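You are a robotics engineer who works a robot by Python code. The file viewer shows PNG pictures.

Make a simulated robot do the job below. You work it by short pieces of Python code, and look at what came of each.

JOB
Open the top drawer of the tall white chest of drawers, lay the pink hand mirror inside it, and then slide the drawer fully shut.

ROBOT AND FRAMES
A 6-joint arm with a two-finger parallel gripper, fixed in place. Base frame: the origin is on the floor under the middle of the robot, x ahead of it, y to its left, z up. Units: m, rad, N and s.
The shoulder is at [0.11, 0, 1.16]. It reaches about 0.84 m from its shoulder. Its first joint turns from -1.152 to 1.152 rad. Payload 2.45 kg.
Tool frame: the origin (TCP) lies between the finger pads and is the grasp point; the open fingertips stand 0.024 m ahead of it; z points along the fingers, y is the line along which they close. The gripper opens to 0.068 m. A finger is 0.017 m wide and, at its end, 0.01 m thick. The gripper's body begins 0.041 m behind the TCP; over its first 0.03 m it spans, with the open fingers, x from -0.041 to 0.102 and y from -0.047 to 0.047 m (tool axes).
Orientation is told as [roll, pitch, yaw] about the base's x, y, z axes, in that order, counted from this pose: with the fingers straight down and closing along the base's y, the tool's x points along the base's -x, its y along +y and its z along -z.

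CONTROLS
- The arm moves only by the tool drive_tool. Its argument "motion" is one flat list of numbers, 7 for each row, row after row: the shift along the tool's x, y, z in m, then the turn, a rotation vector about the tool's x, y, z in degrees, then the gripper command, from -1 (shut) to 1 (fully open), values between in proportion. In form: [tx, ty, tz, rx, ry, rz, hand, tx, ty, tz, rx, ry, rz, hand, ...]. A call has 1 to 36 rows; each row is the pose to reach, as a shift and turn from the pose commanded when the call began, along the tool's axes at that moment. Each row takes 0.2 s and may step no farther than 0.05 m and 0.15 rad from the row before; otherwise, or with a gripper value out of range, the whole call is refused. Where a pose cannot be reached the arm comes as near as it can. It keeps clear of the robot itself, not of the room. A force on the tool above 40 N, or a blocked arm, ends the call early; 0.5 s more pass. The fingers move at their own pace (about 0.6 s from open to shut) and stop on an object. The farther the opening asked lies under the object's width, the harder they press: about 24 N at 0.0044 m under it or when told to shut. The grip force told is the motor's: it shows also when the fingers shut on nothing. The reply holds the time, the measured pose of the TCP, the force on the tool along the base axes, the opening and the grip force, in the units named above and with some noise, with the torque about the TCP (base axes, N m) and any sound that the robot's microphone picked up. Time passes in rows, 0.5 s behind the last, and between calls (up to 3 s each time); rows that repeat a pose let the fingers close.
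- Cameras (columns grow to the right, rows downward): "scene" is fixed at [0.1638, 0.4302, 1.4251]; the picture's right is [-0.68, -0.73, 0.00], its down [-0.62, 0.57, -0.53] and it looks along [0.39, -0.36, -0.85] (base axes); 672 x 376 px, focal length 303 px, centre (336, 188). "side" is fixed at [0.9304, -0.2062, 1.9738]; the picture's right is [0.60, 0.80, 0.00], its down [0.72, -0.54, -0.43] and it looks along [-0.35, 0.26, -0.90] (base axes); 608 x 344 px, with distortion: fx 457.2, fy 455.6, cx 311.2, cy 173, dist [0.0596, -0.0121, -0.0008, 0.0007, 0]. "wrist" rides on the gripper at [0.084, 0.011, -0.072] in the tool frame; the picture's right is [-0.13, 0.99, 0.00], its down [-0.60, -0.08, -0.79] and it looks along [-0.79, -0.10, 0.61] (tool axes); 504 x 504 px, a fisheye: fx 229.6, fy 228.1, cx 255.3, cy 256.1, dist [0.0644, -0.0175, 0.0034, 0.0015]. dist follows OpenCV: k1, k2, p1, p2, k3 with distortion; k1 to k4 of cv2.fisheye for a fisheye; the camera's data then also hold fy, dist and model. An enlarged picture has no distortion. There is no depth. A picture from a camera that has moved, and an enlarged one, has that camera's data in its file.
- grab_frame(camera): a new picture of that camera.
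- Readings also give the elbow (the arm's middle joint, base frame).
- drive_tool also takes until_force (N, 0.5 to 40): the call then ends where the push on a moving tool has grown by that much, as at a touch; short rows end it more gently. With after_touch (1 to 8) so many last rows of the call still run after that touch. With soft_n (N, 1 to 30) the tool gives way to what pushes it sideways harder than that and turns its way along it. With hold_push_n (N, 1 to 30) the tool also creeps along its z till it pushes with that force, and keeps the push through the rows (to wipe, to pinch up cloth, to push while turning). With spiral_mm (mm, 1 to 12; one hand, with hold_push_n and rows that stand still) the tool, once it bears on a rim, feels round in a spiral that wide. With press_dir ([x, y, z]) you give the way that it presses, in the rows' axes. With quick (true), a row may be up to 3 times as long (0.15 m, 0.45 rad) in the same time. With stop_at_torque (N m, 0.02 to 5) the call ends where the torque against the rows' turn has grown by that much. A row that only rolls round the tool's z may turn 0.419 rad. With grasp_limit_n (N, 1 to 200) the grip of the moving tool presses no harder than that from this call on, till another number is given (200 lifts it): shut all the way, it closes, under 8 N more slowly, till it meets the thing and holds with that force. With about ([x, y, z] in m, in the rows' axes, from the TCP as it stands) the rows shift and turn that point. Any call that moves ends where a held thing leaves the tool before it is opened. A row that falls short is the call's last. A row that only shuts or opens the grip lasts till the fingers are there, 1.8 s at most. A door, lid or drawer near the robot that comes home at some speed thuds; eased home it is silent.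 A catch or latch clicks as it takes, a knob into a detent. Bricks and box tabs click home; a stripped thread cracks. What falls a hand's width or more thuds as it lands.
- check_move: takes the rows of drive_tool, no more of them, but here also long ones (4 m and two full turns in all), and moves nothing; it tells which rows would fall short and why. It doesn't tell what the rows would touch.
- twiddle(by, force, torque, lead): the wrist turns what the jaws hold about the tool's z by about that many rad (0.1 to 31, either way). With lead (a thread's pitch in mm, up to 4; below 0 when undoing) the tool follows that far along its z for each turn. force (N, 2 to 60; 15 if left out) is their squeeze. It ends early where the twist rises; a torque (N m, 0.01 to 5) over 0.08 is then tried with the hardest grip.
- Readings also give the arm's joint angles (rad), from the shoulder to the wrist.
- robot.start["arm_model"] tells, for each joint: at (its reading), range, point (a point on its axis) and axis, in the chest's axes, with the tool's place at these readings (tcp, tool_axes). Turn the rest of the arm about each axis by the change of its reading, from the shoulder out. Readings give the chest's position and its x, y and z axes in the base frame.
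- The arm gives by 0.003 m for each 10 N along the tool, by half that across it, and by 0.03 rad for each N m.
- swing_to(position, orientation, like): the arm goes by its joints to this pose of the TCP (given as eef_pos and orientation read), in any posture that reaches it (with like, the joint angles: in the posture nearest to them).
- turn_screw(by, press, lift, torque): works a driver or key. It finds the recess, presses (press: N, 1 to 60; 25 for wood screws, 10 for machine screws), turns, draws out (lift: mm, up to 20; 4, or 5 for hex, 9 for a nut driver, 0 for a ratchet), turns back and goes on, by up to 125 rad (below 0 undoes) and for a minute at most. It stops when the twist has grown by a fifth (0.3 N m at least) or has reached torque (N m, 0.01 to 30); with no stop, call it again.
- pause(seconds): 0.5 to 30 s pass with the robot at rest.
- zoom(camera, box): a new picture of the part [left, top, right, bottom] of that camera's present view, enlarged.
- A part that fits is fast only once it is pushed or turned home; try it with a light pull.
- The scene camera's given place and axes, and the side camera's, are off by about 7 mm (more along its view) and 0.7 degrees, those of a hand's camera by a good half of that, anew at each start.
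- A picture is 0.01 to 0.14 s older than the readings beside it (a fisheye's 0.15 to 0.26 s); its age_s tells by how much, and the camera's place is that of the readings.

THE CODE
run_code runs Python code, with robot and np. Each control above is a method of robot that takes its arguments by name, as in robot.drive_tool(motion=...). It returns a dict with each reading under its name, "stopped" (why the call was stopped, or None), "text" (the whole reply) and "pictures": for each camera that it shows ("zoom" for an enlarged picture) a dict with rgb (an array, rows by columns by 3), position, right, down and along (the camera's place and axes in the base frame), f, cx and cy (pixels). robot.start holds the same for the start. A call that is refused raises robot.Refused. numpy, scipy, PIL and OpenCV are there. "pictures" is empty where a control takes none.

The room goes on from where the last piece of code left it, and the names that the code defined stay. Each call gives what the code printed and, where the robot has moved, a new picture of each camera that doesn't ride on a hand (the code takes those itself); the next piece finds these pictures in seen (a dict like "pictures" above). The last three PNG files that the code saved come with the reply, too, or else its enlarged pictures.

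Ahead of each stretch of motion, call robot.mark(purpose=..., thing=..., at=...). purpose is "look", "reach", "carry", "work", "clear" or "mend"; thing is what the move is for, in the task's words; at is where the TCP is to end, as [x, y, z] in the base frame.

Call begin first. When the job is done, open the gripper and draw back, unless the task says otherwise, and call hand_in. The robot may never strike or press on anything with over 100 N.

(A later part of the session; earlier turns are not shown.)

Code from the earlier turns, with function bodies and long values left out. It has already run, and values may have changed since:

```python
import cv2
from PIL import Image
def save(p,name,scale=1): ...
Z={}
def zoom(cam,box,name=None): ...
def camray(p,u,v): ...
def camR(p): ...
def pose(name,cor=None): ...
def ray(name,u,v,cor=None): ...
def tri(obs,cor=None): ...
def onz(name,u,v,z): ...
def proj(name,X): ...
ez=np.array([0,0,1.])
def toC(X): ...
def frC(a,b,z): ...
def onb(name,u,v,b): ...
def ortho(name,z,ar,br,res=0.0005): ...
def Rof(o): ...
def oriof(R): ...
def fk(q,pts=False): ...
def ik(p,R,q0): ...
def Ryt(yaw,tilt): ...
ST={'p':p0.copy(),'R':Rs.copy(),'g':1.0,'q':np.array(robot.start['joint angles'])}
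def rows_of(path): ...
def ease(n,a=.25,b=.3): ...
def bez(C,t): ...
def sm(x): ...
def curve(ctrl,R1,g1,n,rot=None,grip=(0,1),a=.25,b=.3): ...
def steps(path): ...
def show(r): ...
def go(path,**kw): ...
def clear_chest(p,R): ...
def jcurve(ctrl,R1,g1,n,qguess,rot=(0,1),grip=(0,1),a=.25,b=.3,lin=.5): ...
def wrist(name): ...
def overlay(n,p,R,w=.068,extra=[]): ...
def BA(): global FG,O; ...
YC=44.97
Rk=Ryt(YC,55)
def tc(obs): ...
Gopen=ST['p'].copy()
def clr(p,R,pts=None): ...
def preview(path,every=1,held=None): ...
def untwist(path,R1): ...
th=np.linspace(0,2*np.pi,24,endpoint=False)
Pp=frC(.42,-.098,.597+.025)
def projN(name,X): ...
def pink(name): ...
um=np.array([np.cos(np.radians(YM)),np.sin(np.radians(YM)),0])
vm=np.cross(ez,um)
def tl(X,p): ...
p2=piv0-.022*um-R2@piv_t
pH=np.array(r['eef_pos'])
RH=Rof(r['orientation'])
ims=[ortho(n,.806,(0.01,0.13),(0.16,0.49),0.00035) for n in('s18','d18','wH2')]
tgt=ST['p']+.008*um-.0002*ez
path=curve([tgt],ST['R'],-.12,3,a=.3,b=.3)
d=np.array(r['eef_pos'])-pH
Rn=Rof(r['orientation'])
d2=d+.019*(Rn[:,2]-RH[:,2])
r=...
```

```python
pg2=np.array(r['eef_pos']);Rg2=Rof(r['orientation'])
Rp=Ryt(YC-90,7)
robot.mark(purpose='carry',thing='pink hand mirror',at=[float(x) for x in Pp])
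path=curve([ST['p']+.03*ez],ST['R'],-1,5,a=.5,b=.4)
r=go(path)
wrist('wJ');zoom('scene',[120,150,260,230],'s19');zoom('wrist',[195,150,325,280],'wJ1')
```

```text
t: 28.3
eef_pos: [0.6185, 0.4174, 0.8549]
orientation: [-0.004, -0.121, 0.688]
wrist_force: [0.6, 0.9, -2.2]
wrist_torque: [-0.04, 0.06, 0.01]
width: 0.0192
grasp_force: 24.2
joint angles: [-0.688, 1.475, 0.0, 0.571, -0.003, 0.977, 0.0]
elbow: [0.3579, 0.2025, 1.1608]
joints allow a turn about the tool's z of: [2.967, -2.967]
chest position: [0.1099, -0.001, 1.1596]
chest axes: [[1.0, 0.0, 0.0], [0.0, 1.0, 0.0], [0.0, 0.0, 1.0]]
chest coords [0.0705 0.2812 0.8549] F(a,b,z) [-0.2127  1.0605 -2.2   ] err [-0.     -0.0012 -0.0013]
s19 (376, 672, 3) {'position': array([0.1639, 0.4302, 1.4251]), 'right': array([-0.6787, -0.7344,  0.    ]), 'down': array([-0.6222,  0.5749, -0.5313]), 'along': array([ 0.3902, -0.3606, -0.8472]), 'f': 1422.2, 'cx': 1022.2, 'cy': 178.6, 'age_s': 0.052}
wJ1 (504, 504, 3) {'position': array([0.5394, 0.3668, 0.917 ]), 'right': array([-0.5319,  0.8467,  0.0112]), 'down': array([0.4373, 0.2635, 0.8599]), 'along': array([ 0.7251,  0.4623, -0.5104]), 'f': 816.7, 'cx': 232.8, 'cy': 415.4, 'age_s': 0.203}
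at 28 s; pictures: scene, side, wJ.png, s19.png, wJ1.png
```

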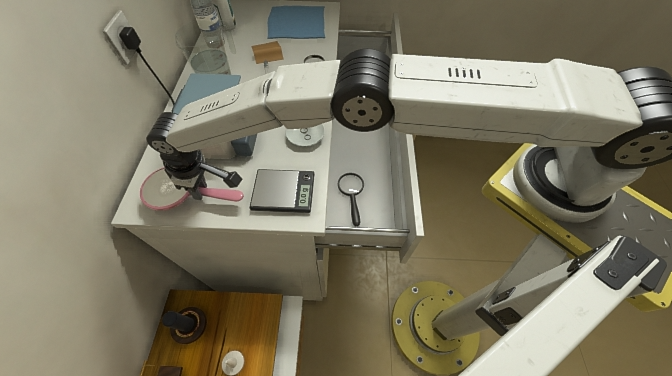

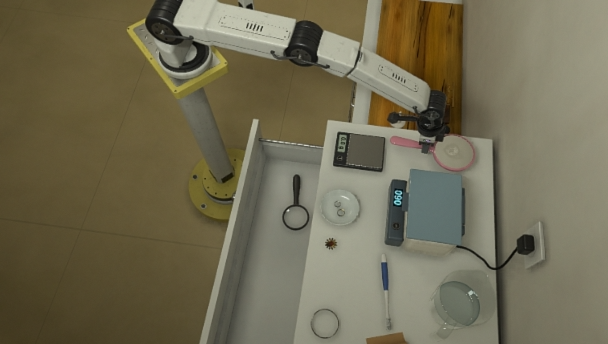

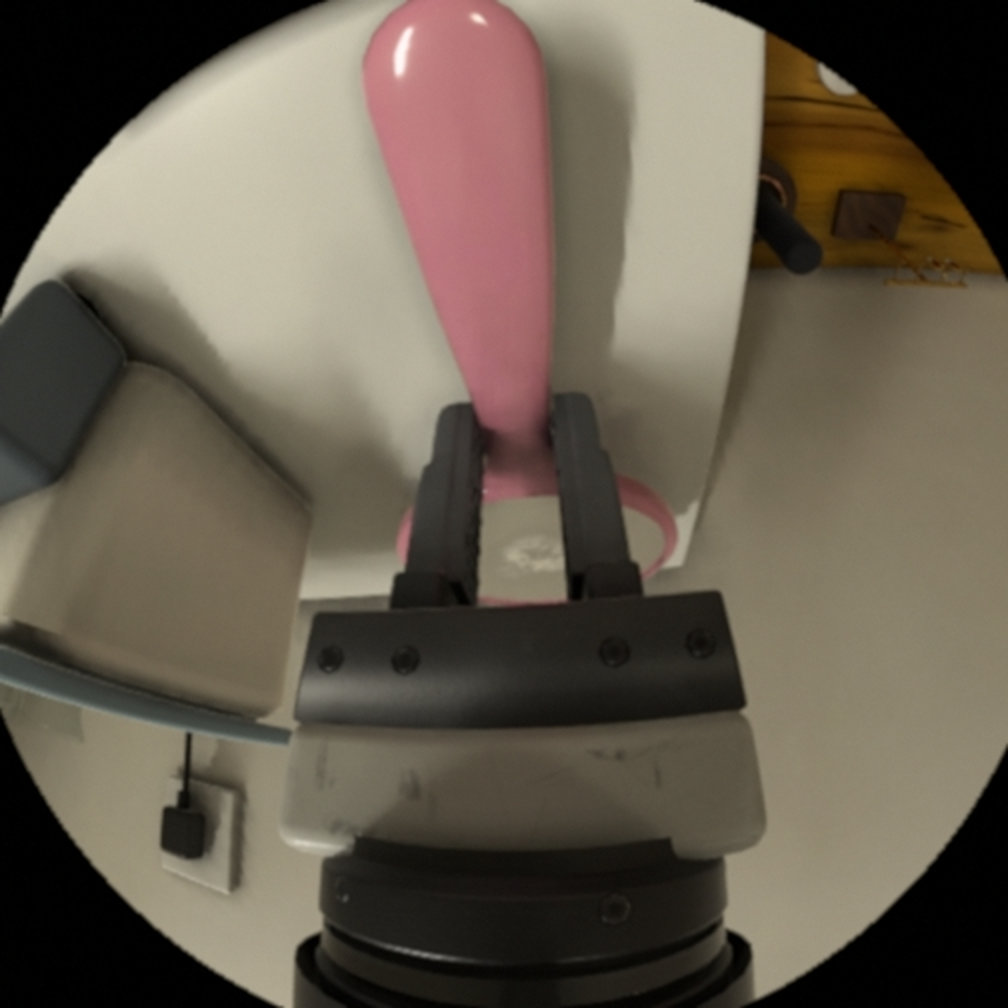

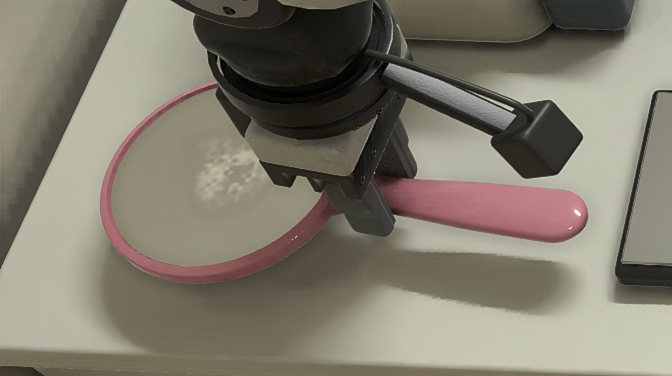

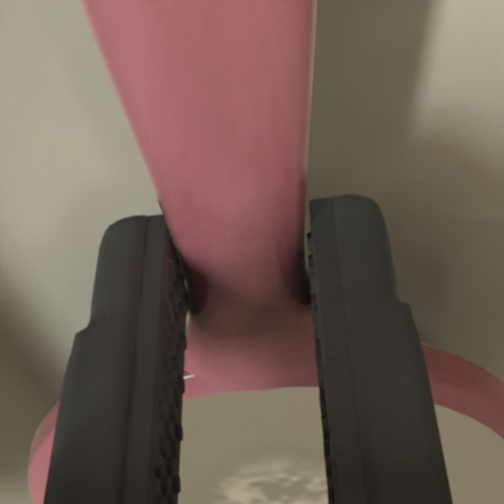

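```python
MP=np.array([frC(.0778+.058*np.cos(t),.362+.058*np.sin(t),z) for t in th for z in(.80,.814)]+[frC(.0622+.014*np.cos(t),.1986+.014*np.sin(t),.80) for t in th[::3]])
MP=(MP-pg2)@Rg2
Pp=frC(.425,-.098,.597+.025)
preP=Pp+.022*ez
path=curve([frC(.065,.25,.95),frC(.05,-.02,.93),frC(.17,-.11,.91),frC(.40,-.098,.93),frC(.425,-.098,.86),preP],Rp,-1,36,rot=(.14,.72),a=.2,b=.25)
preview(path,1,MP)
```

```text
steps (np.float64(0.026519143812653734), 0.12666423096375218)
0 [0.069 0.281 0.859] [ 0. -7. 40.] q [-0.69  1.46  0.58  0.    0.98 -0.  ] 0.0 chest 0.035 cleaner 0.057 | scale 0.016 chest 0.034
1 [0.069 0.277 0.866] [ 0. -7. 40.] q [-0.69  1.41  0.65  0.    0.95 -0.  ] 0.0 chest 0.042 cleaner 0.057 | scale 0.021 chest 0.041
2 [0.068 0.268 0.877] [ 0. -7. 40.] q [-0.69  1.34  0.77  0.    0.91 -0.  ] 0.0 chest 0.053 cleaner 0.058 | scale 0.031 cleaner 0.047
3 [0.068 0.254 0.888] [ 0. -7. 40.] q [-0.69  1.25  0.92  0.    0.85 -0.  ] 0.0 cleaner 0.060 chest 0.064 | scale 0.042 cleaner 0.047
4 [0.068 0.234 0.898] [ 0. -7. 40.] q [-0.68  1.15  1.08  0.    0.79 -0.01] 0.0 cleaner 0.063 scale 0.073 | cleaner 0.047 scale 0.052
5 [0.069 0.211 0.906] [ 0. -7. 40.] q [-0.68  1.07  1.23  0.    0.72 -0.01] 0.0 cleaner 0.066 scale 0.066 | cleaner 0.046 scale 0.060
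6 [0.072 0.186 0.912] [ 0. -7. 40.] q [-0.67  0.99  1.37  0.    0.66 -0.02] 0.0 cleaner 0.067 scale 0.067 | cleaner 0.043 scale 0.066
7 [0.076 0.16  0.916] [-0. -7. 38.] q [-0.66  0.91  1.5   0.    0.6  -0.02] 0.0 cleaner 0.065 scale 0.071 | cleaner 0.037 scale 0.070
8 [0.082 0.134 0.919] [ 0. -7. 36.] q [-0.64  0.85  1.62 -0.    0.55  0.01] 0.0 cleaner 0.066 scale 0.074 | cleaner 0.028 scale 0.073
9 [0.09  0.109 0.921] [-0. -7. 32.] q [-0.62  0.8   1.73 -0.01  0.5   0.07] 0.0 scale 0.076 cleaner 0.077 | cleaner 0.015 scale 0.075
10 [0.1   0.084 0.923] [-0. -7. 27.] q [-0.59  0.75  1.82 -0.03  0.45  0.14] 0.0 scale 0.077 cleaner 0.097 | cleaner 0.008 scale 0.077
11 [0.112 0.06  0.923] [-0. -7. 22.] q [-0.56  0.71  1.9  -0.05  0.41  0.23] 0.0 scale 0.078 dish 0.095 | cleaner 0.008 dish 0.074
12 [0.125 0.038 0.923] [ 0. -7. 15.] q [-0.52  0.68  1.97 -0.08  0.37  0.33] 0.0 scale 0.077 dish 0.087 | cleaner 0.025 dish 0.073
13 [0.141 0.017 0.922] [-0. -7.  9.] q [-0.47  0.66  2.03 -0.12  0.34  0.43] 0.0 scale 0.076 dish 0.081 | cleaner 0.050 dish 0.072
14 [ 0.159 -0.003  0.92 ] [ 0. -7.  1.] q [-0.42  0.64  2.07 -0.15  0.32  0.53] 0.0 scale 0.076 dish 0.081 | dish 0.070 scale 0.074
15 [ 0.178 -0.021  0.918] [ 0. -7. -6.] q [-0.36  0.64  2.1  -0.18  0.3   0.63] 0.0 scale 0.076 dish 0.080 | dish 0.068 scale 0.078
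16 [ 0.2   -0.037  0.915] [  0.  -7. -13.] q [-0.29  0.64  2.11 -0.21  0.29  0.72] 0.0 dish 0.072 scale 0.081 | dish 0.065 chest 0.090
17 [ 0.222 -0.051  0.912] [  0.  -7. -20.] q [-0.23  0.65  2.11 -0.23  0.29  0.8 ] 0.0 dish 0.067 chest 0.089 | dish 0.062 chest 0.087
18 [ 0.245 -0.062  0.907] [  0.  -7. -26.] q [-0.17  0.67  2.09 -0.25  0.3   0.86] 0.0 dish 0.068 chest 0.087 | dish 0.058 chest 0.082
19 [ 0.269 -0.072  0.902] [  0.  -7. -32.] q [-0.1   0.7   2.05 -0.25  0.3   0.91] 0.0 dish 0.068 chest 0.085 | dish 0.052 chest 0.077
20 [ 0.293 -0.08   0.894] [ -0.  -7. -37.] q [-0.05  0.74  2.01 -0.25  0.31  0.93] 0.0 dish 0.068 chest 0.081 | dish 0.055 chest 0.070
21 [ 0.317 -0.087  0.885] [  0.  -7. -41.] q [ 0.01  0.78  1.95 -0.25  0.33  0.95] 0.0 dish 0.067 chest 0.077 | chest 0.064 dish 0.066
22 [ 0.341 -0.091  0.873] [  0.  -7. -44.] q [ 0.05  0.84  1.88 -0.24  0.34  0.94] 0.0 dish 0.066 chest 0.071 | chest 0.058 dish 0.081
23 [ 0.362 -0.094  0.858] [  0.  -7. -45.] q [ 0.09  0.9   1.81 -0.23  0.35  0.91] 0.0 chest 0.064 dish 0.071 | chest 0.049 front 0.073
24 [ 0.381 -0.096  0.84 ] [ -0.  -7. -45.] q [ 0.12  0.97  1.73 -0.22  0.35  0.87] 0.0 chest 0.059 front 0.071 | chest 0.041 front 0.058
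25 [ 0.396 -0.097  0.818] [ -0.  -7. -45.] q [ 0.14  1.05  1.66 -0.22  0.35  0.85] 0.0 chest 0.057 front 0.061 | chest 0.039 front 0.045
26 [ 0.408 -0.098  0.794] [ -0.  -7. -45.] q [ 0.16  1.13  1.58 -0.22  0.34  0.83] 0.0 chest 0.056 front 0.058 | chest 0.039 front 0.041
27 [ 0.415 -0.098  0.769] [ -0.  -7. -45.] q [ 0.17  1.21  1.5  -0.22  0.34  0.82] 0.0 chest 0.048 front 0.056 | chest 0.040 front 0.041
28 [ 0.42  -0.098  0.744] [ -0.  -7. -45.] q [ 0.17  1.29  1.43 -0.22  0.33  0.82] 0.0 front 0.048 chest 0.048 | chest 0.040 front 0.041
29 [ 0.423 -0.098  0.72 ] [ -0.  -7. -45.] q [ 0.17  1.36  1.36 -0.22  0.32  0.82] 0.0 front 0.048 chest 0.048 | chest 0.040 front 0.041
30 [ 0.424 -0.098  0.698] [ -0.  -7. -45.] q [ 0.18  1.43  1.3  -0.22  0.32  0.82] 0.0 front 0.048 chest 0.048 | chest 0.040 front 0.041
31 [ 0.425 -0.098  0.68 ] [ -0.  -7. -45.] q [ 0.18  1.49  1.24 -0.22  0.32  0.82] 0.0 front 0.048 chest 0.048 | chest 0.040 front 0.041
32 [ 0.425 -0.098  0.664] [ -0.  -7. -45.] q [ 0.18  1.54  1.19 -0.22  0.32  0.81] 0.0 floor 0.043 front 0.048 | chest 0.040 front 0.041
33 [ 0.425 -0.098  0.653] [ -0.  -7. -45.] q [ 0.18  1.57  1.15 -0.22  0.33  0.81] 0.0 floor 0.032 front 0.048 | floor 0.031 magn 0.037
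34 [ 0.425 -0.098  0.646] [ -0.  -7. -45.] q [ 0.18  1.6   1.12 -0.22  0.33  0.81] 0.0 floor 0.025 front 0.048 | floor 0.024 magn 0.036
35 [ 0.425 -0.098  0.644] [ -0.  -7. -45.] q [ 0.18  1.6   1.11 -0.22  0.33  0.81] 0.0 floor 0.023 chest 0.048 | floor 0.022 magn 0.036
every row is in reach
at 28 s; pictures: scene, side
```

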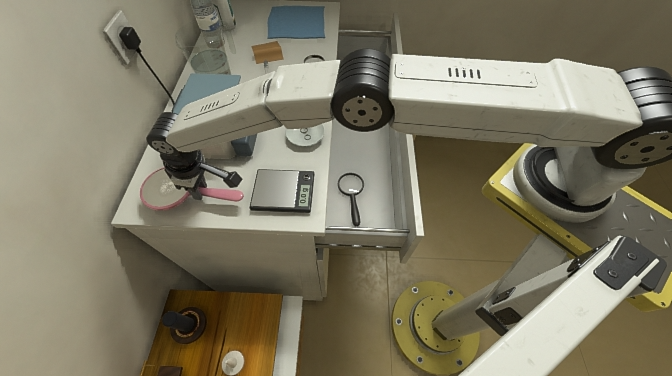

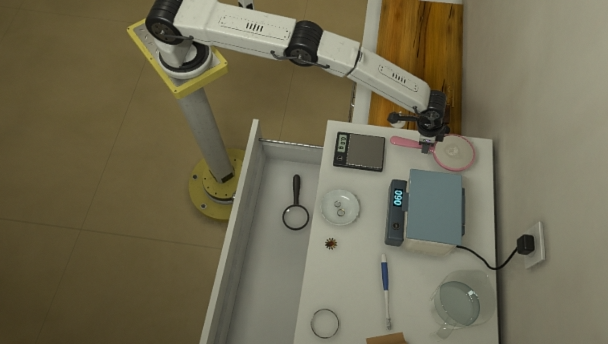

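```python
path=curve([frC(.065,.25,.95),frC(.04,-.07,.93),frC(.10,-.14,.91),frC(.41,-.095,.93),frC(.425,-.098,.86),preP],Rp,-1,36,rot=(.19,.76),a=.2,b=.25)
preview(path,1,MP)
```

```text
steps (np.float64(0.02744109993278422), 0.1285793636293115)
0 [0.069 0.281 0.859] [ 0. -7. 40.] q [-0.69  1.46  0.58  0.    0.98 -0.  ] 0.0 chest 0.035 cleaner 0.057 | scale 0.016 chest 0.034
1 [0.069 0.277 0.867] [ 0. -7. 40.] q [-0.69  1.41  0.66  0.    0.95 -0.  ] 0.0 chest 0.042 cleaner 0.057 | scale 0.021 chest 0.042
2 [0.068 0.267 0.877] [ 0. -7. 40.] q [-0.69  1.33  0.78  0.    0.9  -0.  ] 0.0 chest 0.053 cleaner 0.058 | scale 0.031 cleaner 0.047
3 [0.067 0.252 0.888] [ 0. -7. 40.] q [-0.69  1.24  0.94  0.    0.84 -0.  ] 0.0 cleaner 0.061 chest 0.063 | scale 0.042 cleaner 0.048
4 [0.066 0.231 0.897] [ 0. -7. 40.] q [-0.69  1.14  1.1   0.    0.77 -0.  ] 0.0 cleaner 0.065 scale 0.070 | cleaner 0.049 scale 0.051
5 [0.066 0.206 0.905] [ 0. -7. 40.] q [-0.68  1.05  1.26  0.    0.71 -0.01] 0.0 scale 0.064 cleaner 0.068 | cleaner 0.049 scale 0.059
6 [0.066 0.18  0.911] [ 0. -7. 40.] q [-0.68  0.97  1.41  0.    0.64 -0.01] 0.0 scale 0.065 cleaner 0.071 | cleaner 0.049 scale 0.065
7 [0.068 0.153 0.915] [ 0. -7. 40.] q [-0.67  0.9   1.54  0.    0.58 -0.03] 0.0 scale 0.070 cleaner 0.072 | cleaner 0.047 scale 0.069
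8 [0.071 0.126 0.919] [ 0. -7. 39.] q [-0.66  0.83  1.66  0.01  0.52 -0.03] 0.0 scale 0.073 cleaner 0.076 | cleaner 0.044 scale 0.073
9 [0.075 0.099 0.921] [ 0. -7. 37.] q [-0.64  0.78  1.78  0.    0.47 -0.01] 0.0 scale 0.075 cleaner 0.089 | cleaner 0.038 scale 0.075
10 [0.082 0.072 0.922] [-0. -7. 34.] q [-0.62  0.72  1.88 -0.01  0.42  0.03] 0.0 scale 0.077 chest 0.098 | cleaner 0.033 scale 0.076
11 [0.091 0.047 0.923] [ 0. -7. 30.] q [-0.59  0.68  1.97 -0.03  0.37  0.1 ] 0.0 scale 0.078 chest 0.099 | cleaner 0.037 scale 0.077
12 [0.103 0.022 0.923] [-0. -7. 24.] q [-0.56  0.64  2.06 -0.05  0.32  0.18] 0.0 scale 0.077 chest 0.098 | cleaner 0.046 dish 0.076
13 [ 0.117 -0.002  0.922] [-0. -7. 18.] q [-0.51  0.61  2.12 -0.08  0.29  0.27] 0.0 scale 0.079 dish 0.093 | cleaner 0.064 dish 0.072
14 [ 0.134 -0.023  0.921] [-0. -7. 11.] q [-0.45  0.6   2.17 -0.12  0.25  0.37] 0.0 scale 0.080 dish 0.094 | dish 0.071 scale 0.075
15 [ 0.154 -0.042  0.918] [-0. -7.  4.] q [-0.39  0.59  2.21 -0.16  0.23  0.47] 0.0 scale 0.084 chest 0.096 | dish 0.068 scale 0.073
16 [ 0.176 -0.057  0.916] [ 0. -7. -3.] q [-0.32  0.59  2.22 -0.2   0.22  0.57] 0.0 scale 0.088 dish 0.091 | dish 0.066 scale 0.076
17 [ 0.2   -0.07   0.912] [ -0.  -7. -11.] q [-0.24  0.61  2.21 -0.24  0.22  0.66] 0.0 dish 0.080 chest 0.095 | dish 0.062 chest 0.087
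18 [ 0.225 -0.08   0.907] [  0.  -7. -18.] q [-0.17  0.63  2.18 -0.26  0.23  0.73] 0.0 dish 0.078 chest 0.094 | dish 0.057 chest 0.082
19 [ 0.251 -0.088  0.901] [  0.  -7. -25.] q [-0.11  0.66  2.14 -0.27  0.24  0.79] 0.0 dish 0.078 chest 0.092 | dish 0.053 chest 0.077
20 [ 0.277 -0.093  0.894] [  0.  -7. -31.] q [-0.05  0.7   2.09 -0.27  0.26  0.84] 0.0 dish 0.078 chest 0.089 | dish 0.053 chest 0.071
21 [ 0.303 -0.097  0.885] [ -0.  -7. -36.] q [ 0.    0.75  2.02 -0.26  0.28  0.87] 0.0 dish 0.076 chest 0.084 | dish 0.061 chest 0.066
22 [ 0.328 -0.099  0.874] [ -0.  -7. -40.] q [ 0.05  0.81  1.94 -0.25  0.3   0.9 ] 0.0 dish 0.074 chest 0.078 | chest 0.060 dish 0.075
23 [ 0.352 -0.1    0.86 ] [  0.  -7. -43.] q [ 0.08  0.88  1.86 -0.24  0.32  0.9 ] 0.0 chest 0.070 dish 0.073 | chest 0.053 front 0.073
24 [ 0.373 -0.1    0.843] [  0.  -7. -45.] q [ 0.11  0.95  1.77 -0.23  0.33  0.89] 0.0 chest 0.063 front 0.070 | chest 0.045 front 0.058
25 [ 0.391 -0.1    0.822] [ -0.  -7. -45.] q [ 0.14  1.03  1.69 -0.22  0.34  0.86] 0.0 chest 0.060 front 0.061 | chest 0.041 front 0.045
26 [ 0.404 -0.099  0.799] [ -0.  -7. -45.] q [ 0.15  1.11  1.6  -0.22  0.34  0.84] 0.0 front 0.057 chest 0.059 | front 0.040 chest 0.041
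27 [ 0.414 -0.099  0.773] [ -0.  -7. -45.] q [ 0.16  1.2   1.52 -0.22  0.34  0.82] 0.0 chest 0.049 front 0.057 | chest 0.040 front 0.040
28 [ 0.419 -0.098  0.747] [ -0.  -7. -45.] q [ 0.17  1.28  1.44 -0.22  0.33  0.82] 0.0 chest 0.048 front 0.048 | chest 0.040 front 0.041
29 [ 0.422 -0.098  0.723] [ -0.  -7. -45.] q [ 0.17  1.35  1.37 -0.22  0.33  0.82] 0.0 front 0.048 chest 0.048 | chest 0.040 front 0.041
30 [ 0.424 -0.098  0.7  ] [ -0.  -7. -45.] q [ 0.18  1.42  1.3  -0.22  0.32  0.82] 0.0 chest 0.048 front 0.048 | chest 0.040 front 0.041
31 [ 0.425 -0.098  0.681] [ -0.  -7. -45.] q [ 0.18  1.48  1.24 -0.22  0.32  0.82] 0.0 chest 0.048 front 0.048 | chest 0.040 front 0.041
32 [ 0.425 -0.098  0.665] [ -0.  -7. -45.] q [ 0.18  1.53  1.19 -0.22  0.32  0.81] 0.0 floor 0.044 chest 0.048 | chest 0.040 front 0.041
33 [ 0.425 -0.098  0.653] [ -0.  -7. -45.] q [ 0.18  1.57  1.15 -0.22  0.33  0.81] 0.0 floor 0.032 chest 0.048 | floor 0.031 magn 0.037
34 [ 0.425 -0.098  0.646] [ -0.  -7. -45.] q [ 0.18  1.6   1.12 -0.22  0.33  0.81] 0.0 floor 0.025 chest 0.048 | floor 0.024 magn 0.036
35 [ 0.425 -0.098  0.644] [ -0.  -7. -45.] q [ 0.18  1.6   1.11 -0.22  0.33  0.81] 0.0 floor 0.023 chest 0.048 | floor 0.022 magn 0.036
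every row is in reach
at 28 s; pictures: scene, side
```

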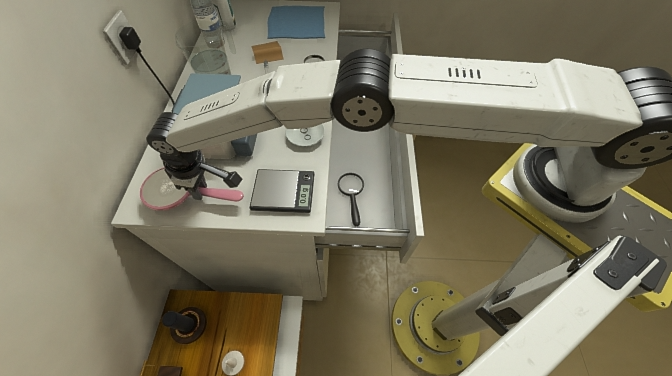

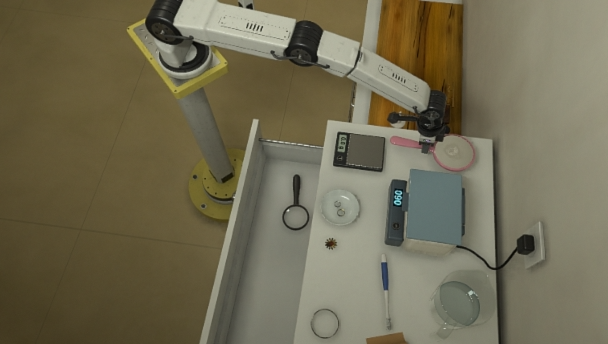

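```python
robot.mark(purpose='carry',thing='pink hand mirror',at=[float(x) for x in Pp])
r=go(path)
wrist('wK');zoom('scene',[300,60,460,250],'s20');zoom('side',[190,160,350,344],'d20')
```

```text
t: 35.8
eef_pos: [0.598, -0.1034, 0.6437]
orientation: [0.005, -0.117, -0.784]
wrist_force: [-0.4, 0.5, -1.2]
wrist_torque: [0.03, 0.08, -0.01]
width: 0.0192
grasp_force: 23.8
joint angles: [0.185, 1.606, 0.0, 1.117, -0.199, 0.325, 0.785]
elbow: [0.4214, -0.0591, 1.1225]
joints allow a turn about the tool's z of: [2.094, -3.84]
chest position: [0.1099, -0.001, 1.1596]
chest axes: [[1.0, 0.0, 0.0], [0.0, 1.0, 0.0], [0.0, 0.0, 1.0]]
chest coords [ 0.4245 -0.1014  0.6437] F(a,b,z) [-0.6364  0.0704 -1.2   ] err [-0.0028 -0.002  -0.0003]
s20 (376, 672, 3) {'position': array([0.1639, 0.4302, 1.4251]), 'right': array([-0.6787, -0.7345,  0.    ]), 'down': array([-0.6222,  0.5749, -0.5313]), 'along': array([ 0.3902, -0.3606, -0.8472]), 'f': 598.8, 'cx': 248.9, 'cy': 253.3, 'age_s': 0.045}
d20 (346, 608, 3) {'position': array([ 0.9304, -0.2062,  1.9738]), 'right': array([0.5972, 0.8021, 0.    ]), 'down': array([ 0.7228, -0.5381, -0.4336]), 'along': array([-0.3478,  0.2589, -0.9011]), 'f': 861.5, 'cx': 381.1, 'cy': 24.5, 'age_s': 0.034}
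at 36 s; pictures: scene, side, wK.png, s20.png, d20.png
```

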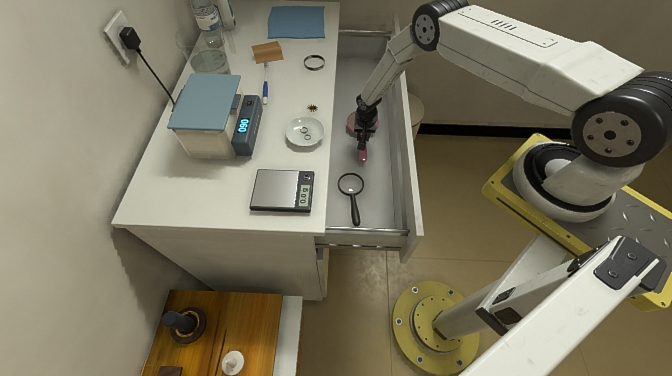

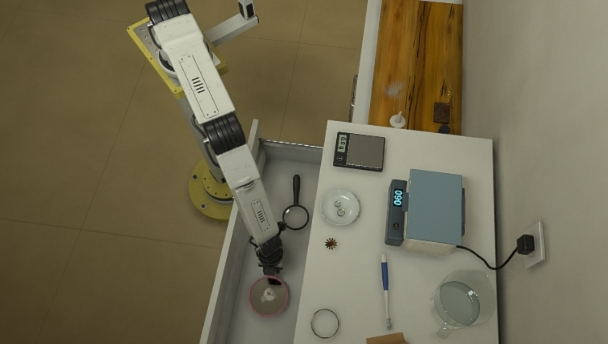

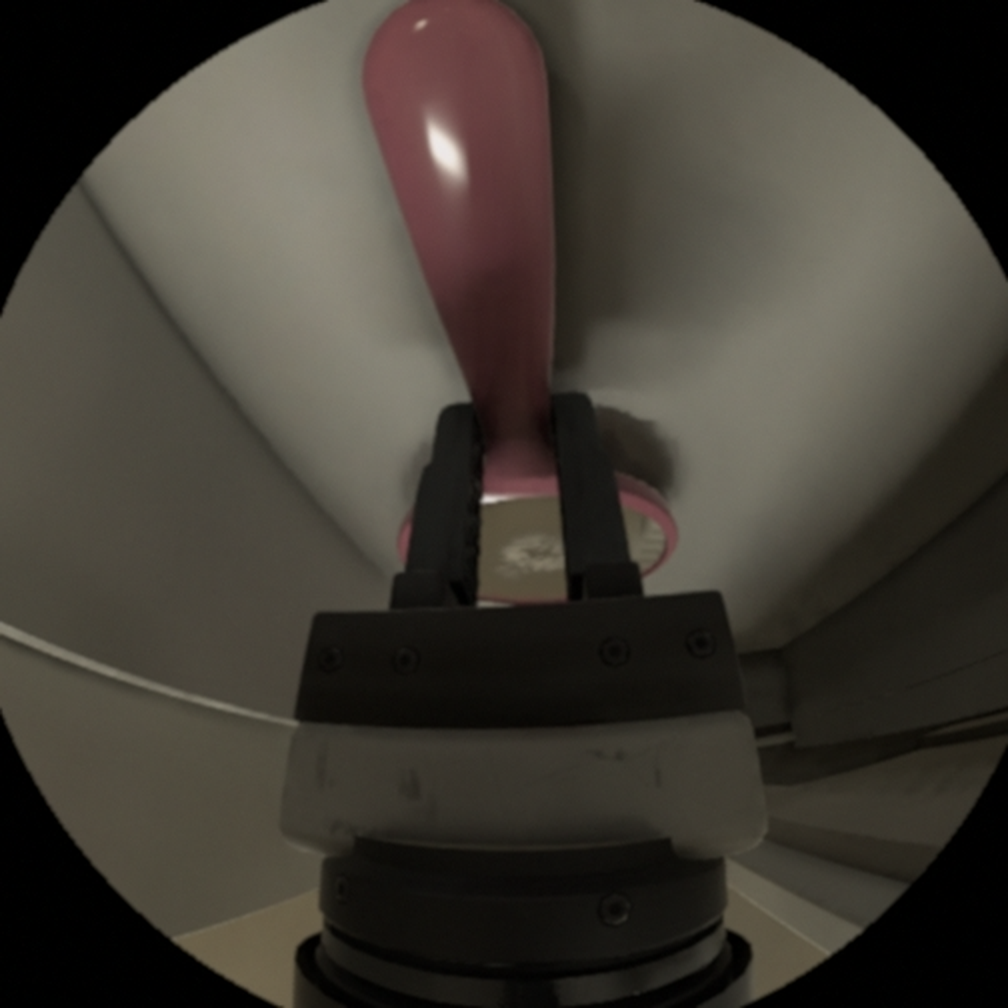

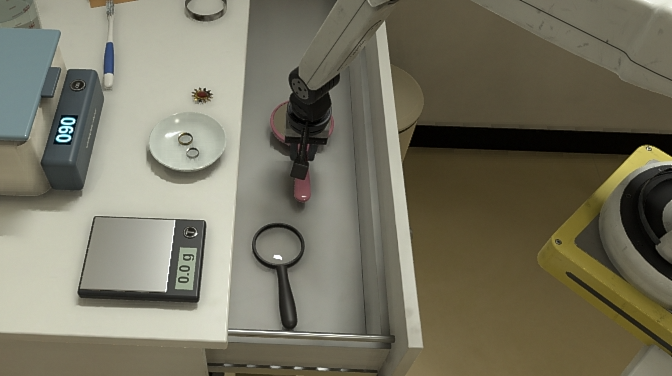

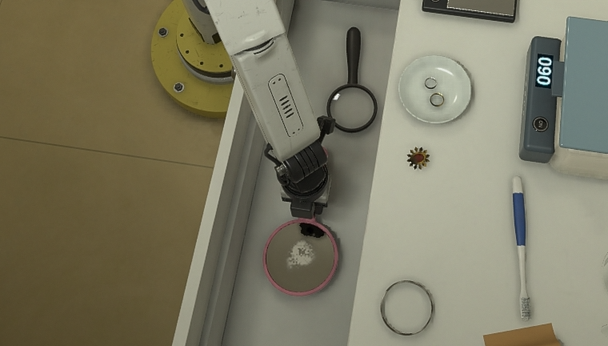

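```python
dz=np.cumsum([.003,.005,.005,.003,.002]+[.0015]*9)
path=[(ST['p']-d*ez,ST['R'],-1) for d in dz]
r=go(path,until_force=2.5)
wrist('wL')
```

```text
t: 37.7
eef_pos: [0.5997, -0.1046, 0.6258]
orientation: [-0.002, -0.126, -0.789]
wrist_force: [0.6, -0.6, -0.2]
wrist_torque: [0.02, 0.06, 0.01]
width: 0.0192
grasp_force: 24.2
joint angles: [0.182, 1.669, 0.0, 1.042, -0.223, 0.339, 0.815]
elbow: [0.4156, -0.0569, 1.1005]
joints allow a turn about the tool's z of: [2.094, -3.84]
chest position: [0.1099, -0.001, 1.1596]
chest axes: [[1.0, 0.0, 0.0], [0.0, 1.0, 0.0], [0.0, 0.0, 1.0]]
stopped in row 7: the force on the tool changed by as much as was asked; the commanded pose now lies on the row's line, as far along as the tool got
chest coords [ 0.4265 -0.101   0.6258] F(a,b,z) [ 0.8485  0.0004 -0.2   ] err [0. 0. 0.]
at 38 s; pictures: scene, side, wL.png
```

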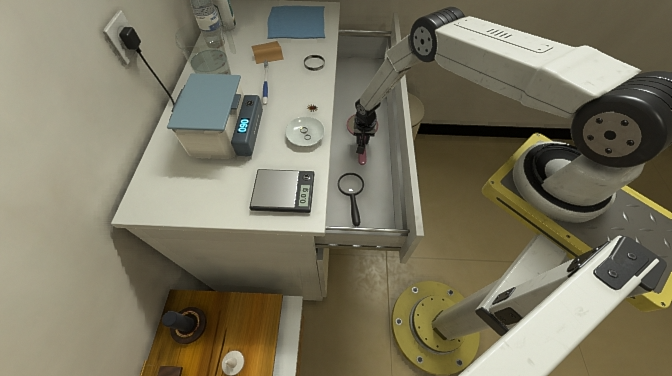

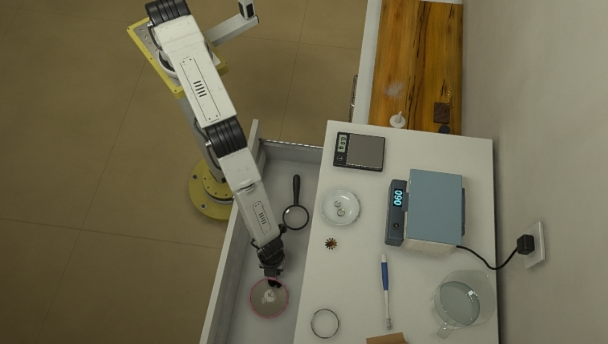

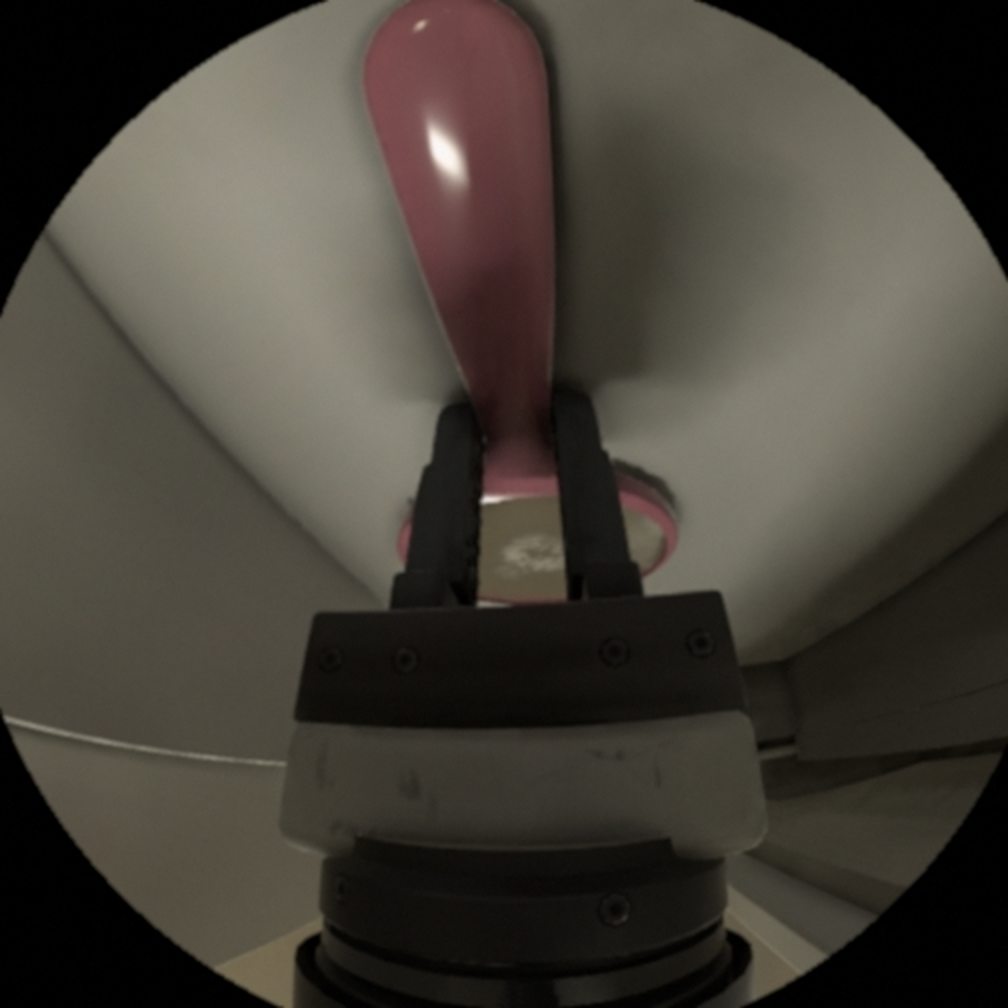

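```python
robot.mark(purpose='clear',thing='pink hand mirror',at=[float(x) for x in ST['p']])
r=go([(ST['p'],ST['R'],.2)])
ST.update(p=np.array(r['eef_pos']),R=Rof(r['orientation']))
wrist('wM')
G2=Gopen-.003*Rk[:,2]
qk2=np.array([0.906,1.637,0,1.831,-1.463,-0.958,-0.4])
path=jcurve([frC(.426,-.10,.80),frC(.425,-.07,.93),frC(.34,-.17,.92),frC(.25,-.36,.92),frC(.236,-.32,.735),G2],Rk,1,34,qk2,rot=(.22,.98),grip=(.3,.6),lin=.7,a=.2,b=.3)
preview(path)
```

```text
t: 38.2
eef_pos: [0.5997, -0.1046, 0.6258]
orientation: [-0.002, -0.126, -0.789]
wrist_force: [-0.3, 0.3, -1.2]
mean force: [-0.2, 0.17, -0.33]
wrist_torque: [-0.06, -0.03, 0.0]
width: 0.0415
grasp_force: 0.1
joint angles: [0.182, 1.669, 0.0, 1.042, -0.223, 0.339, 0.813]
elbow: [0.4156, -0.0569, 1.1005]
joints allow a turn about the tool's z of: [2.094, -3.84]
chest position: [0.1099, -0.001, 1.1596]
chest axes: [[1.0, 0.0, 0.0], [0.0, 1.0, 0.0], [0.0, 0.0, 1.0]]
chest coords [ 0.4265 -0.101   0.6258] F(a,b,z) [-0.4243 -0.0002 -1.2   ] err [0. 0. 0.]
len 0.6350804438040664
steps (np.float64(0.0228243451416334), 0.10634905760908822)
0 [ 0.427 -0.101  0.628] [ -0.  -7. -45.] q [ 0.18  1.66  1.05 -0.22  0.34  0.81] 0.0 floor 0.007 front 0.045 
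1 [ 0.426 -0.101  0.636] [ -0.  -7. -45.] q [ 0.18  1.63  1.08 -0.22  0.34  0.81] 0.0 floor 0.015 front 0.045 
2 [ 0.426 -0.101  0.649] [ -0.  -7. -45.] q [ 0.18  1.59  1.13 -0.22  0.34  0.81] 0.0 floor 0.027 front 0.045 
3 [ 0.426 -0.1    0.665] [ -0.  -7. -45.] q [ 0.18  1.54  1.18 -0.22  0.34  0.81] 0.0 floor 0.043 front 0.046 
4 [ 0.426 -0.1    0.685] [ -0.  -7. -45.] q [ 0.18  1.47  1.25 -0.22  0.34  0.81] 0.0 front 0.047 chest 0.049 
5 [ 0.425 -0.099  0.706] [ -0.  -7. -45.] q [ 0.18  1.41  1.31 -0.22  0.34  0.81] 0.0 front 0.047 chest 0.049 
6 [ 0.424 -0.099  0.729] [ -0.  -7. -45.] q [ 0.18  1.34  1.38 -0.22  0.34  0.81] 0.0 front 0.047 chest 0.048 
7 [ 0.423 -0.099  0.752] [ -0.  -7. -45.] q [ 0.17  1.27  1.44 -0.22  0.34  0.81] 0.0 front 0.048 chest 0.049 
8 [ 0.42  -0.1    0.775] [  0.  -8. -43.] q [ 0.17  1.19  1.52 -0.24  0.32  0.8 ] 0.0 chest 0.053 front 0.055 
9 [ 0.416 -0.103  0.797] [  0. -10. -38.] q [ 0.17  1.12  1.61 -0.29  0.27  0.75] 0.0 front 0.053 chest 0.061 
10 [ 0.411 -0.107  0.819] [  0. -12. -32.] q [ 0.18  1.04  1.7  -0.34  0.22  0.7 ] 0.0 front 0.052 chest 0.065 
11 [ 0.403 -0.115  0.839] [  0. -14. -26.] q [ 0.18  0.96  1.79 -0.39  0.16  0.65] 0.0 front 0.057 chest 0.075 
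12 [ 0.393 -0.126  0.856] [ -0. -16. -20.] q [ 0.2   0.89  1.89 -0.45  0.1   0.6 ] 0.0 front 0.065 chest 0.091 
13 [ 0.382 -0.139  0.87 ] [ -1. -17. -14.] q [ 0.22  0.82  1.99 -0.51  0.04  0.54] 0.0 front 0.073 chest 0.110 
14 [ 0.369 -0.156  0.88 ] [ -1. -18.  -9.] q [ 0.25  0.77  2.08 -0.57 -0.02  0.48] 0.0 front 0.080 chest 0.129 
15 [ 0.356 -0.173  0.885] [ -1. -19.  -3.] q [ 0.29  0.73  2.16 -0.63 -0.09  0.41] 0.0 front 0.085 chest 0.148 
16 [ 0.342 -0.192  0.886] [ -1. -20.   2.] q [ 0.33  0.7   2.23 -0.7  -0.16  0.35] 0.0 front 0.085 chest 0.167 
17 [ 0.329 -0.21   0.884] [ -1. -20.   6.] q [ 0.39  0.7   2.29 -0.76 -0.23  0.28] 0.0 front 0.083 chest 0.184 
18 [ 0.316 -0.228  0.878] [  0. -21.  10.] q [ 0.46  0.71  2.34 -0.83 -0.3   0.22] 0.0 front 0.078 chest 0.201 
19 [ 0.303 -0.245  0.87 ] [  2. -22.  12.] q [ 0.53  0.73  2.37 -0.9  -0.37  0.15] 0.0 front 0.070 chest 0.216 
20 [ 0.291 -0.26   0.858] [  4. -24.  15.] q [ 0.61  0.78  2.39 -0.96 -0.44  0.08] 0.0 front 0.061 chest 0.230 
21 [ 0.279 -0.274  0.844] [  6. -26.  16.] q [ 0.69  0.85  2.39 -1.03 -0.51  0.02] 0.0 front 0.053 side 0.221 
22 [ 0.269 -0.285  0.827] [  8. -29.  17.] q [ 0.77  0.94  2.37 -1.1  -0.58 -0.04] 0.0 front 0.046 side 0.207 
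23 [ 0.26  -0.293  0.808] [ 10. -32.  17.] q [ 0.85  1.04  2.33 -1.16 -0.64 -0.11] 0.0 front 0.038 side 0.194 
24 [ 0.252 -0.297  0.787] [ 12. -36.  18.] q [ 0.91  1.14  2.28 -1.22 -0.7  -0.17] 0.0 front 0.035 side 0.183 
25 [ 0.246 -0.297  0.765] [ 12. -40.  19.] q [ 0.96  1.25  2.21 -1.27 -0.76 -0.22] 0.0 front 0.036 floor 0.170 
26 [ 0.242 -0.294  0.745] [ 12. -44.  22.] q [ 0.98  1.34  2.14 -1.32 -0.82 -0.27] 0.0 front 0.034 floor 0.151 
27 [ 0.239 -0.289  0.727] [ 10. -48.  26.] q [ 0.99  1.43  2.07 -1.37 -0.86 -0.31] 0.0 front 0.030 floor 0.132 
28 [ 0.238 -0.282  0.711] [  8. -51.  30.] q [ 0.99  1.5   2.   -1.4  -0.9  -0.35] 0.0 front 0.025 floor 0.116 
29 [ 0.237 -0.275  0.699] [  5. -53.  35.] q [ 0.97  1.55  1.94 -1.43 -0.93 -0.38] 0.0 front 0.020 floor 0.101 
30 [ 0.236 -0.268  0.689] [  2. -55.  40.] q [ 0.96  1.59  1.89 -1.46 -0.95 -0.4 ] 0.0 front 0.014 floor 0.089 
31 [ 0.236 -0.263  0.683] [  1. -55.  43.] q [ 0.93  1.61  1.86 -1.46 -0.96 -0.4 ] 0.0 front 0.010 floor 0.081 
32 [ 0.236 -0.259  0.679] [  0. -55.  44.] q [ 0.92  1.62  1.85 -1.46 -0.96 -0.4 ] 0.0 front 0.007 floor 0.076 
33 [ 0.236 -0.258  0.678] [  0. -55.  45.] q [ 0.91  1.63  1.84 -1.46 -0.96 -0.4 ] 0.0 front 0.006 floor 0.075 
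every row is in reach
at 38 s; pictures: scene, side, wM.png
```

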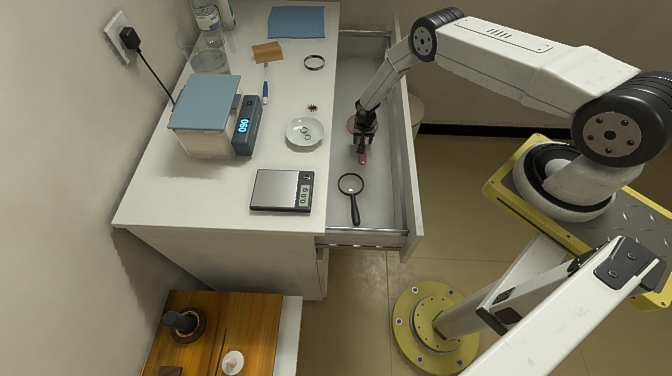

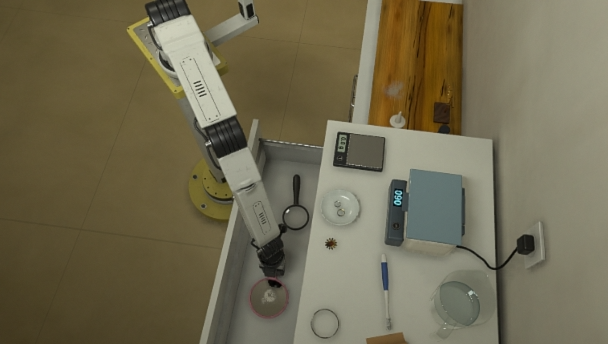

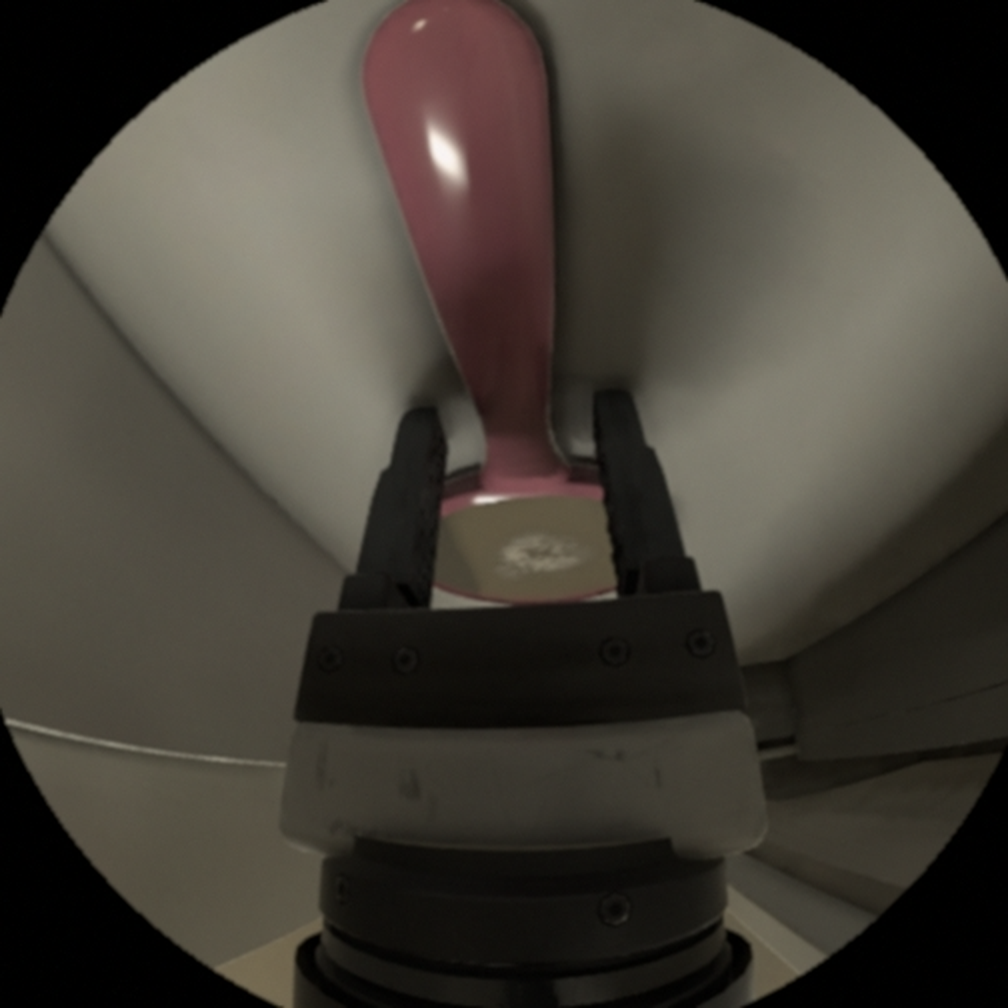

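```python
zoom('scene',[310,160,440,265],'s21')
g=lambda n:cv2.cvtColor(np.ascontiguousarray(Z[n]['rgb']).astype(np.uint8),cv2.COLOR_RGB2GRAY)
res=cv2.matchTemplate(g('s21'),g('s12')[230:330,440:540],cv2.TM_CCOEFF_NORMED);loc=cv2.minMaxLoc(res)[3];print(loc)
assert abs(loc[0]-440)<=1
robot.mark(purpose='reach',thing='knob of the top drawer',at=[float(x) for x in G2])
r=go(path)
wrist('wN');zoom('scene',[300,60,500,260],'s22');zoom('side',[170,140,350,344],'d22')
```

```text
s21 (376, 672, 3) {'position': array([0.1638, 0.4302, 1.4251]), 'right': array([-0.6787, -0.7345,  0.    ]), 'down': array([-0.6222,  0.5749, -0.5313]), 'along': array([ 0.3902, -0.3606, -0.8472]), 'f': 1083.6, 'cx': 196.3, 'cy': 100.3, 'age_s': 0.052}
(440, 230)
t: 45.3
eef_pos: [0.3524, -0.0798, 0.6778]
orientation: [0.013, -0.961, 0.772]
wrist_force: [0.3, 0.4, 0.0]
wrist_torque: [0.0, 0.0, 0.0]
width: 0.0672
grasp_force: 0.0
joint angles: [0.913, 1.63, 0.0, 1.843, -1.464, -0.958, -0.396]
elbow: [0.3058, -0.2476, 1.1132]
joints allow a turn about the tool's z of: [3.316, -2.618]
chest position: [0.1099, -0.001, 1.1596]
chest axes: [[1.0, 0.0, 0.0], [0.0, 1.0, 0.0], [0.0, 0.0, 1.0]]
chest coords [ 0.2342 -0.2585  0.6778] F(a,b,z) [-0.071   0.4949  0.    ] err [-0.0017  0.0008  0.0001]
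s22 (376, 672, 3) {'position': array([0.1638, 0.4302, 1.4251]), 'right': array([-0.6787, -0.7345,  0.    ]), 'down': array([-0.6222,  0.5749, -0.5313]), 'along': array([ 0.3902, -0.3606, -0.8472]), 'f': 568.9, 'cx': 215.7, 'cy': 240.6, 'age_s': 0.035}
d22 (346, 608, 3) {'position': array([ 0.9304, -0.2062,  1.9738]), 'right': array([0.5972, 0.8021, 0.    ]), 'down': array([ 0.7228, -0.5381, -0.4336]), 'along': array([-0.3478,  0.2589, -0.9011]), 'f': 777.0, 'cx': 390.3, 'cy': 56.1, 'age_s': 0.025}
at 45 s; pictures: scene, side, wN.png, s22.png, d22.png
```

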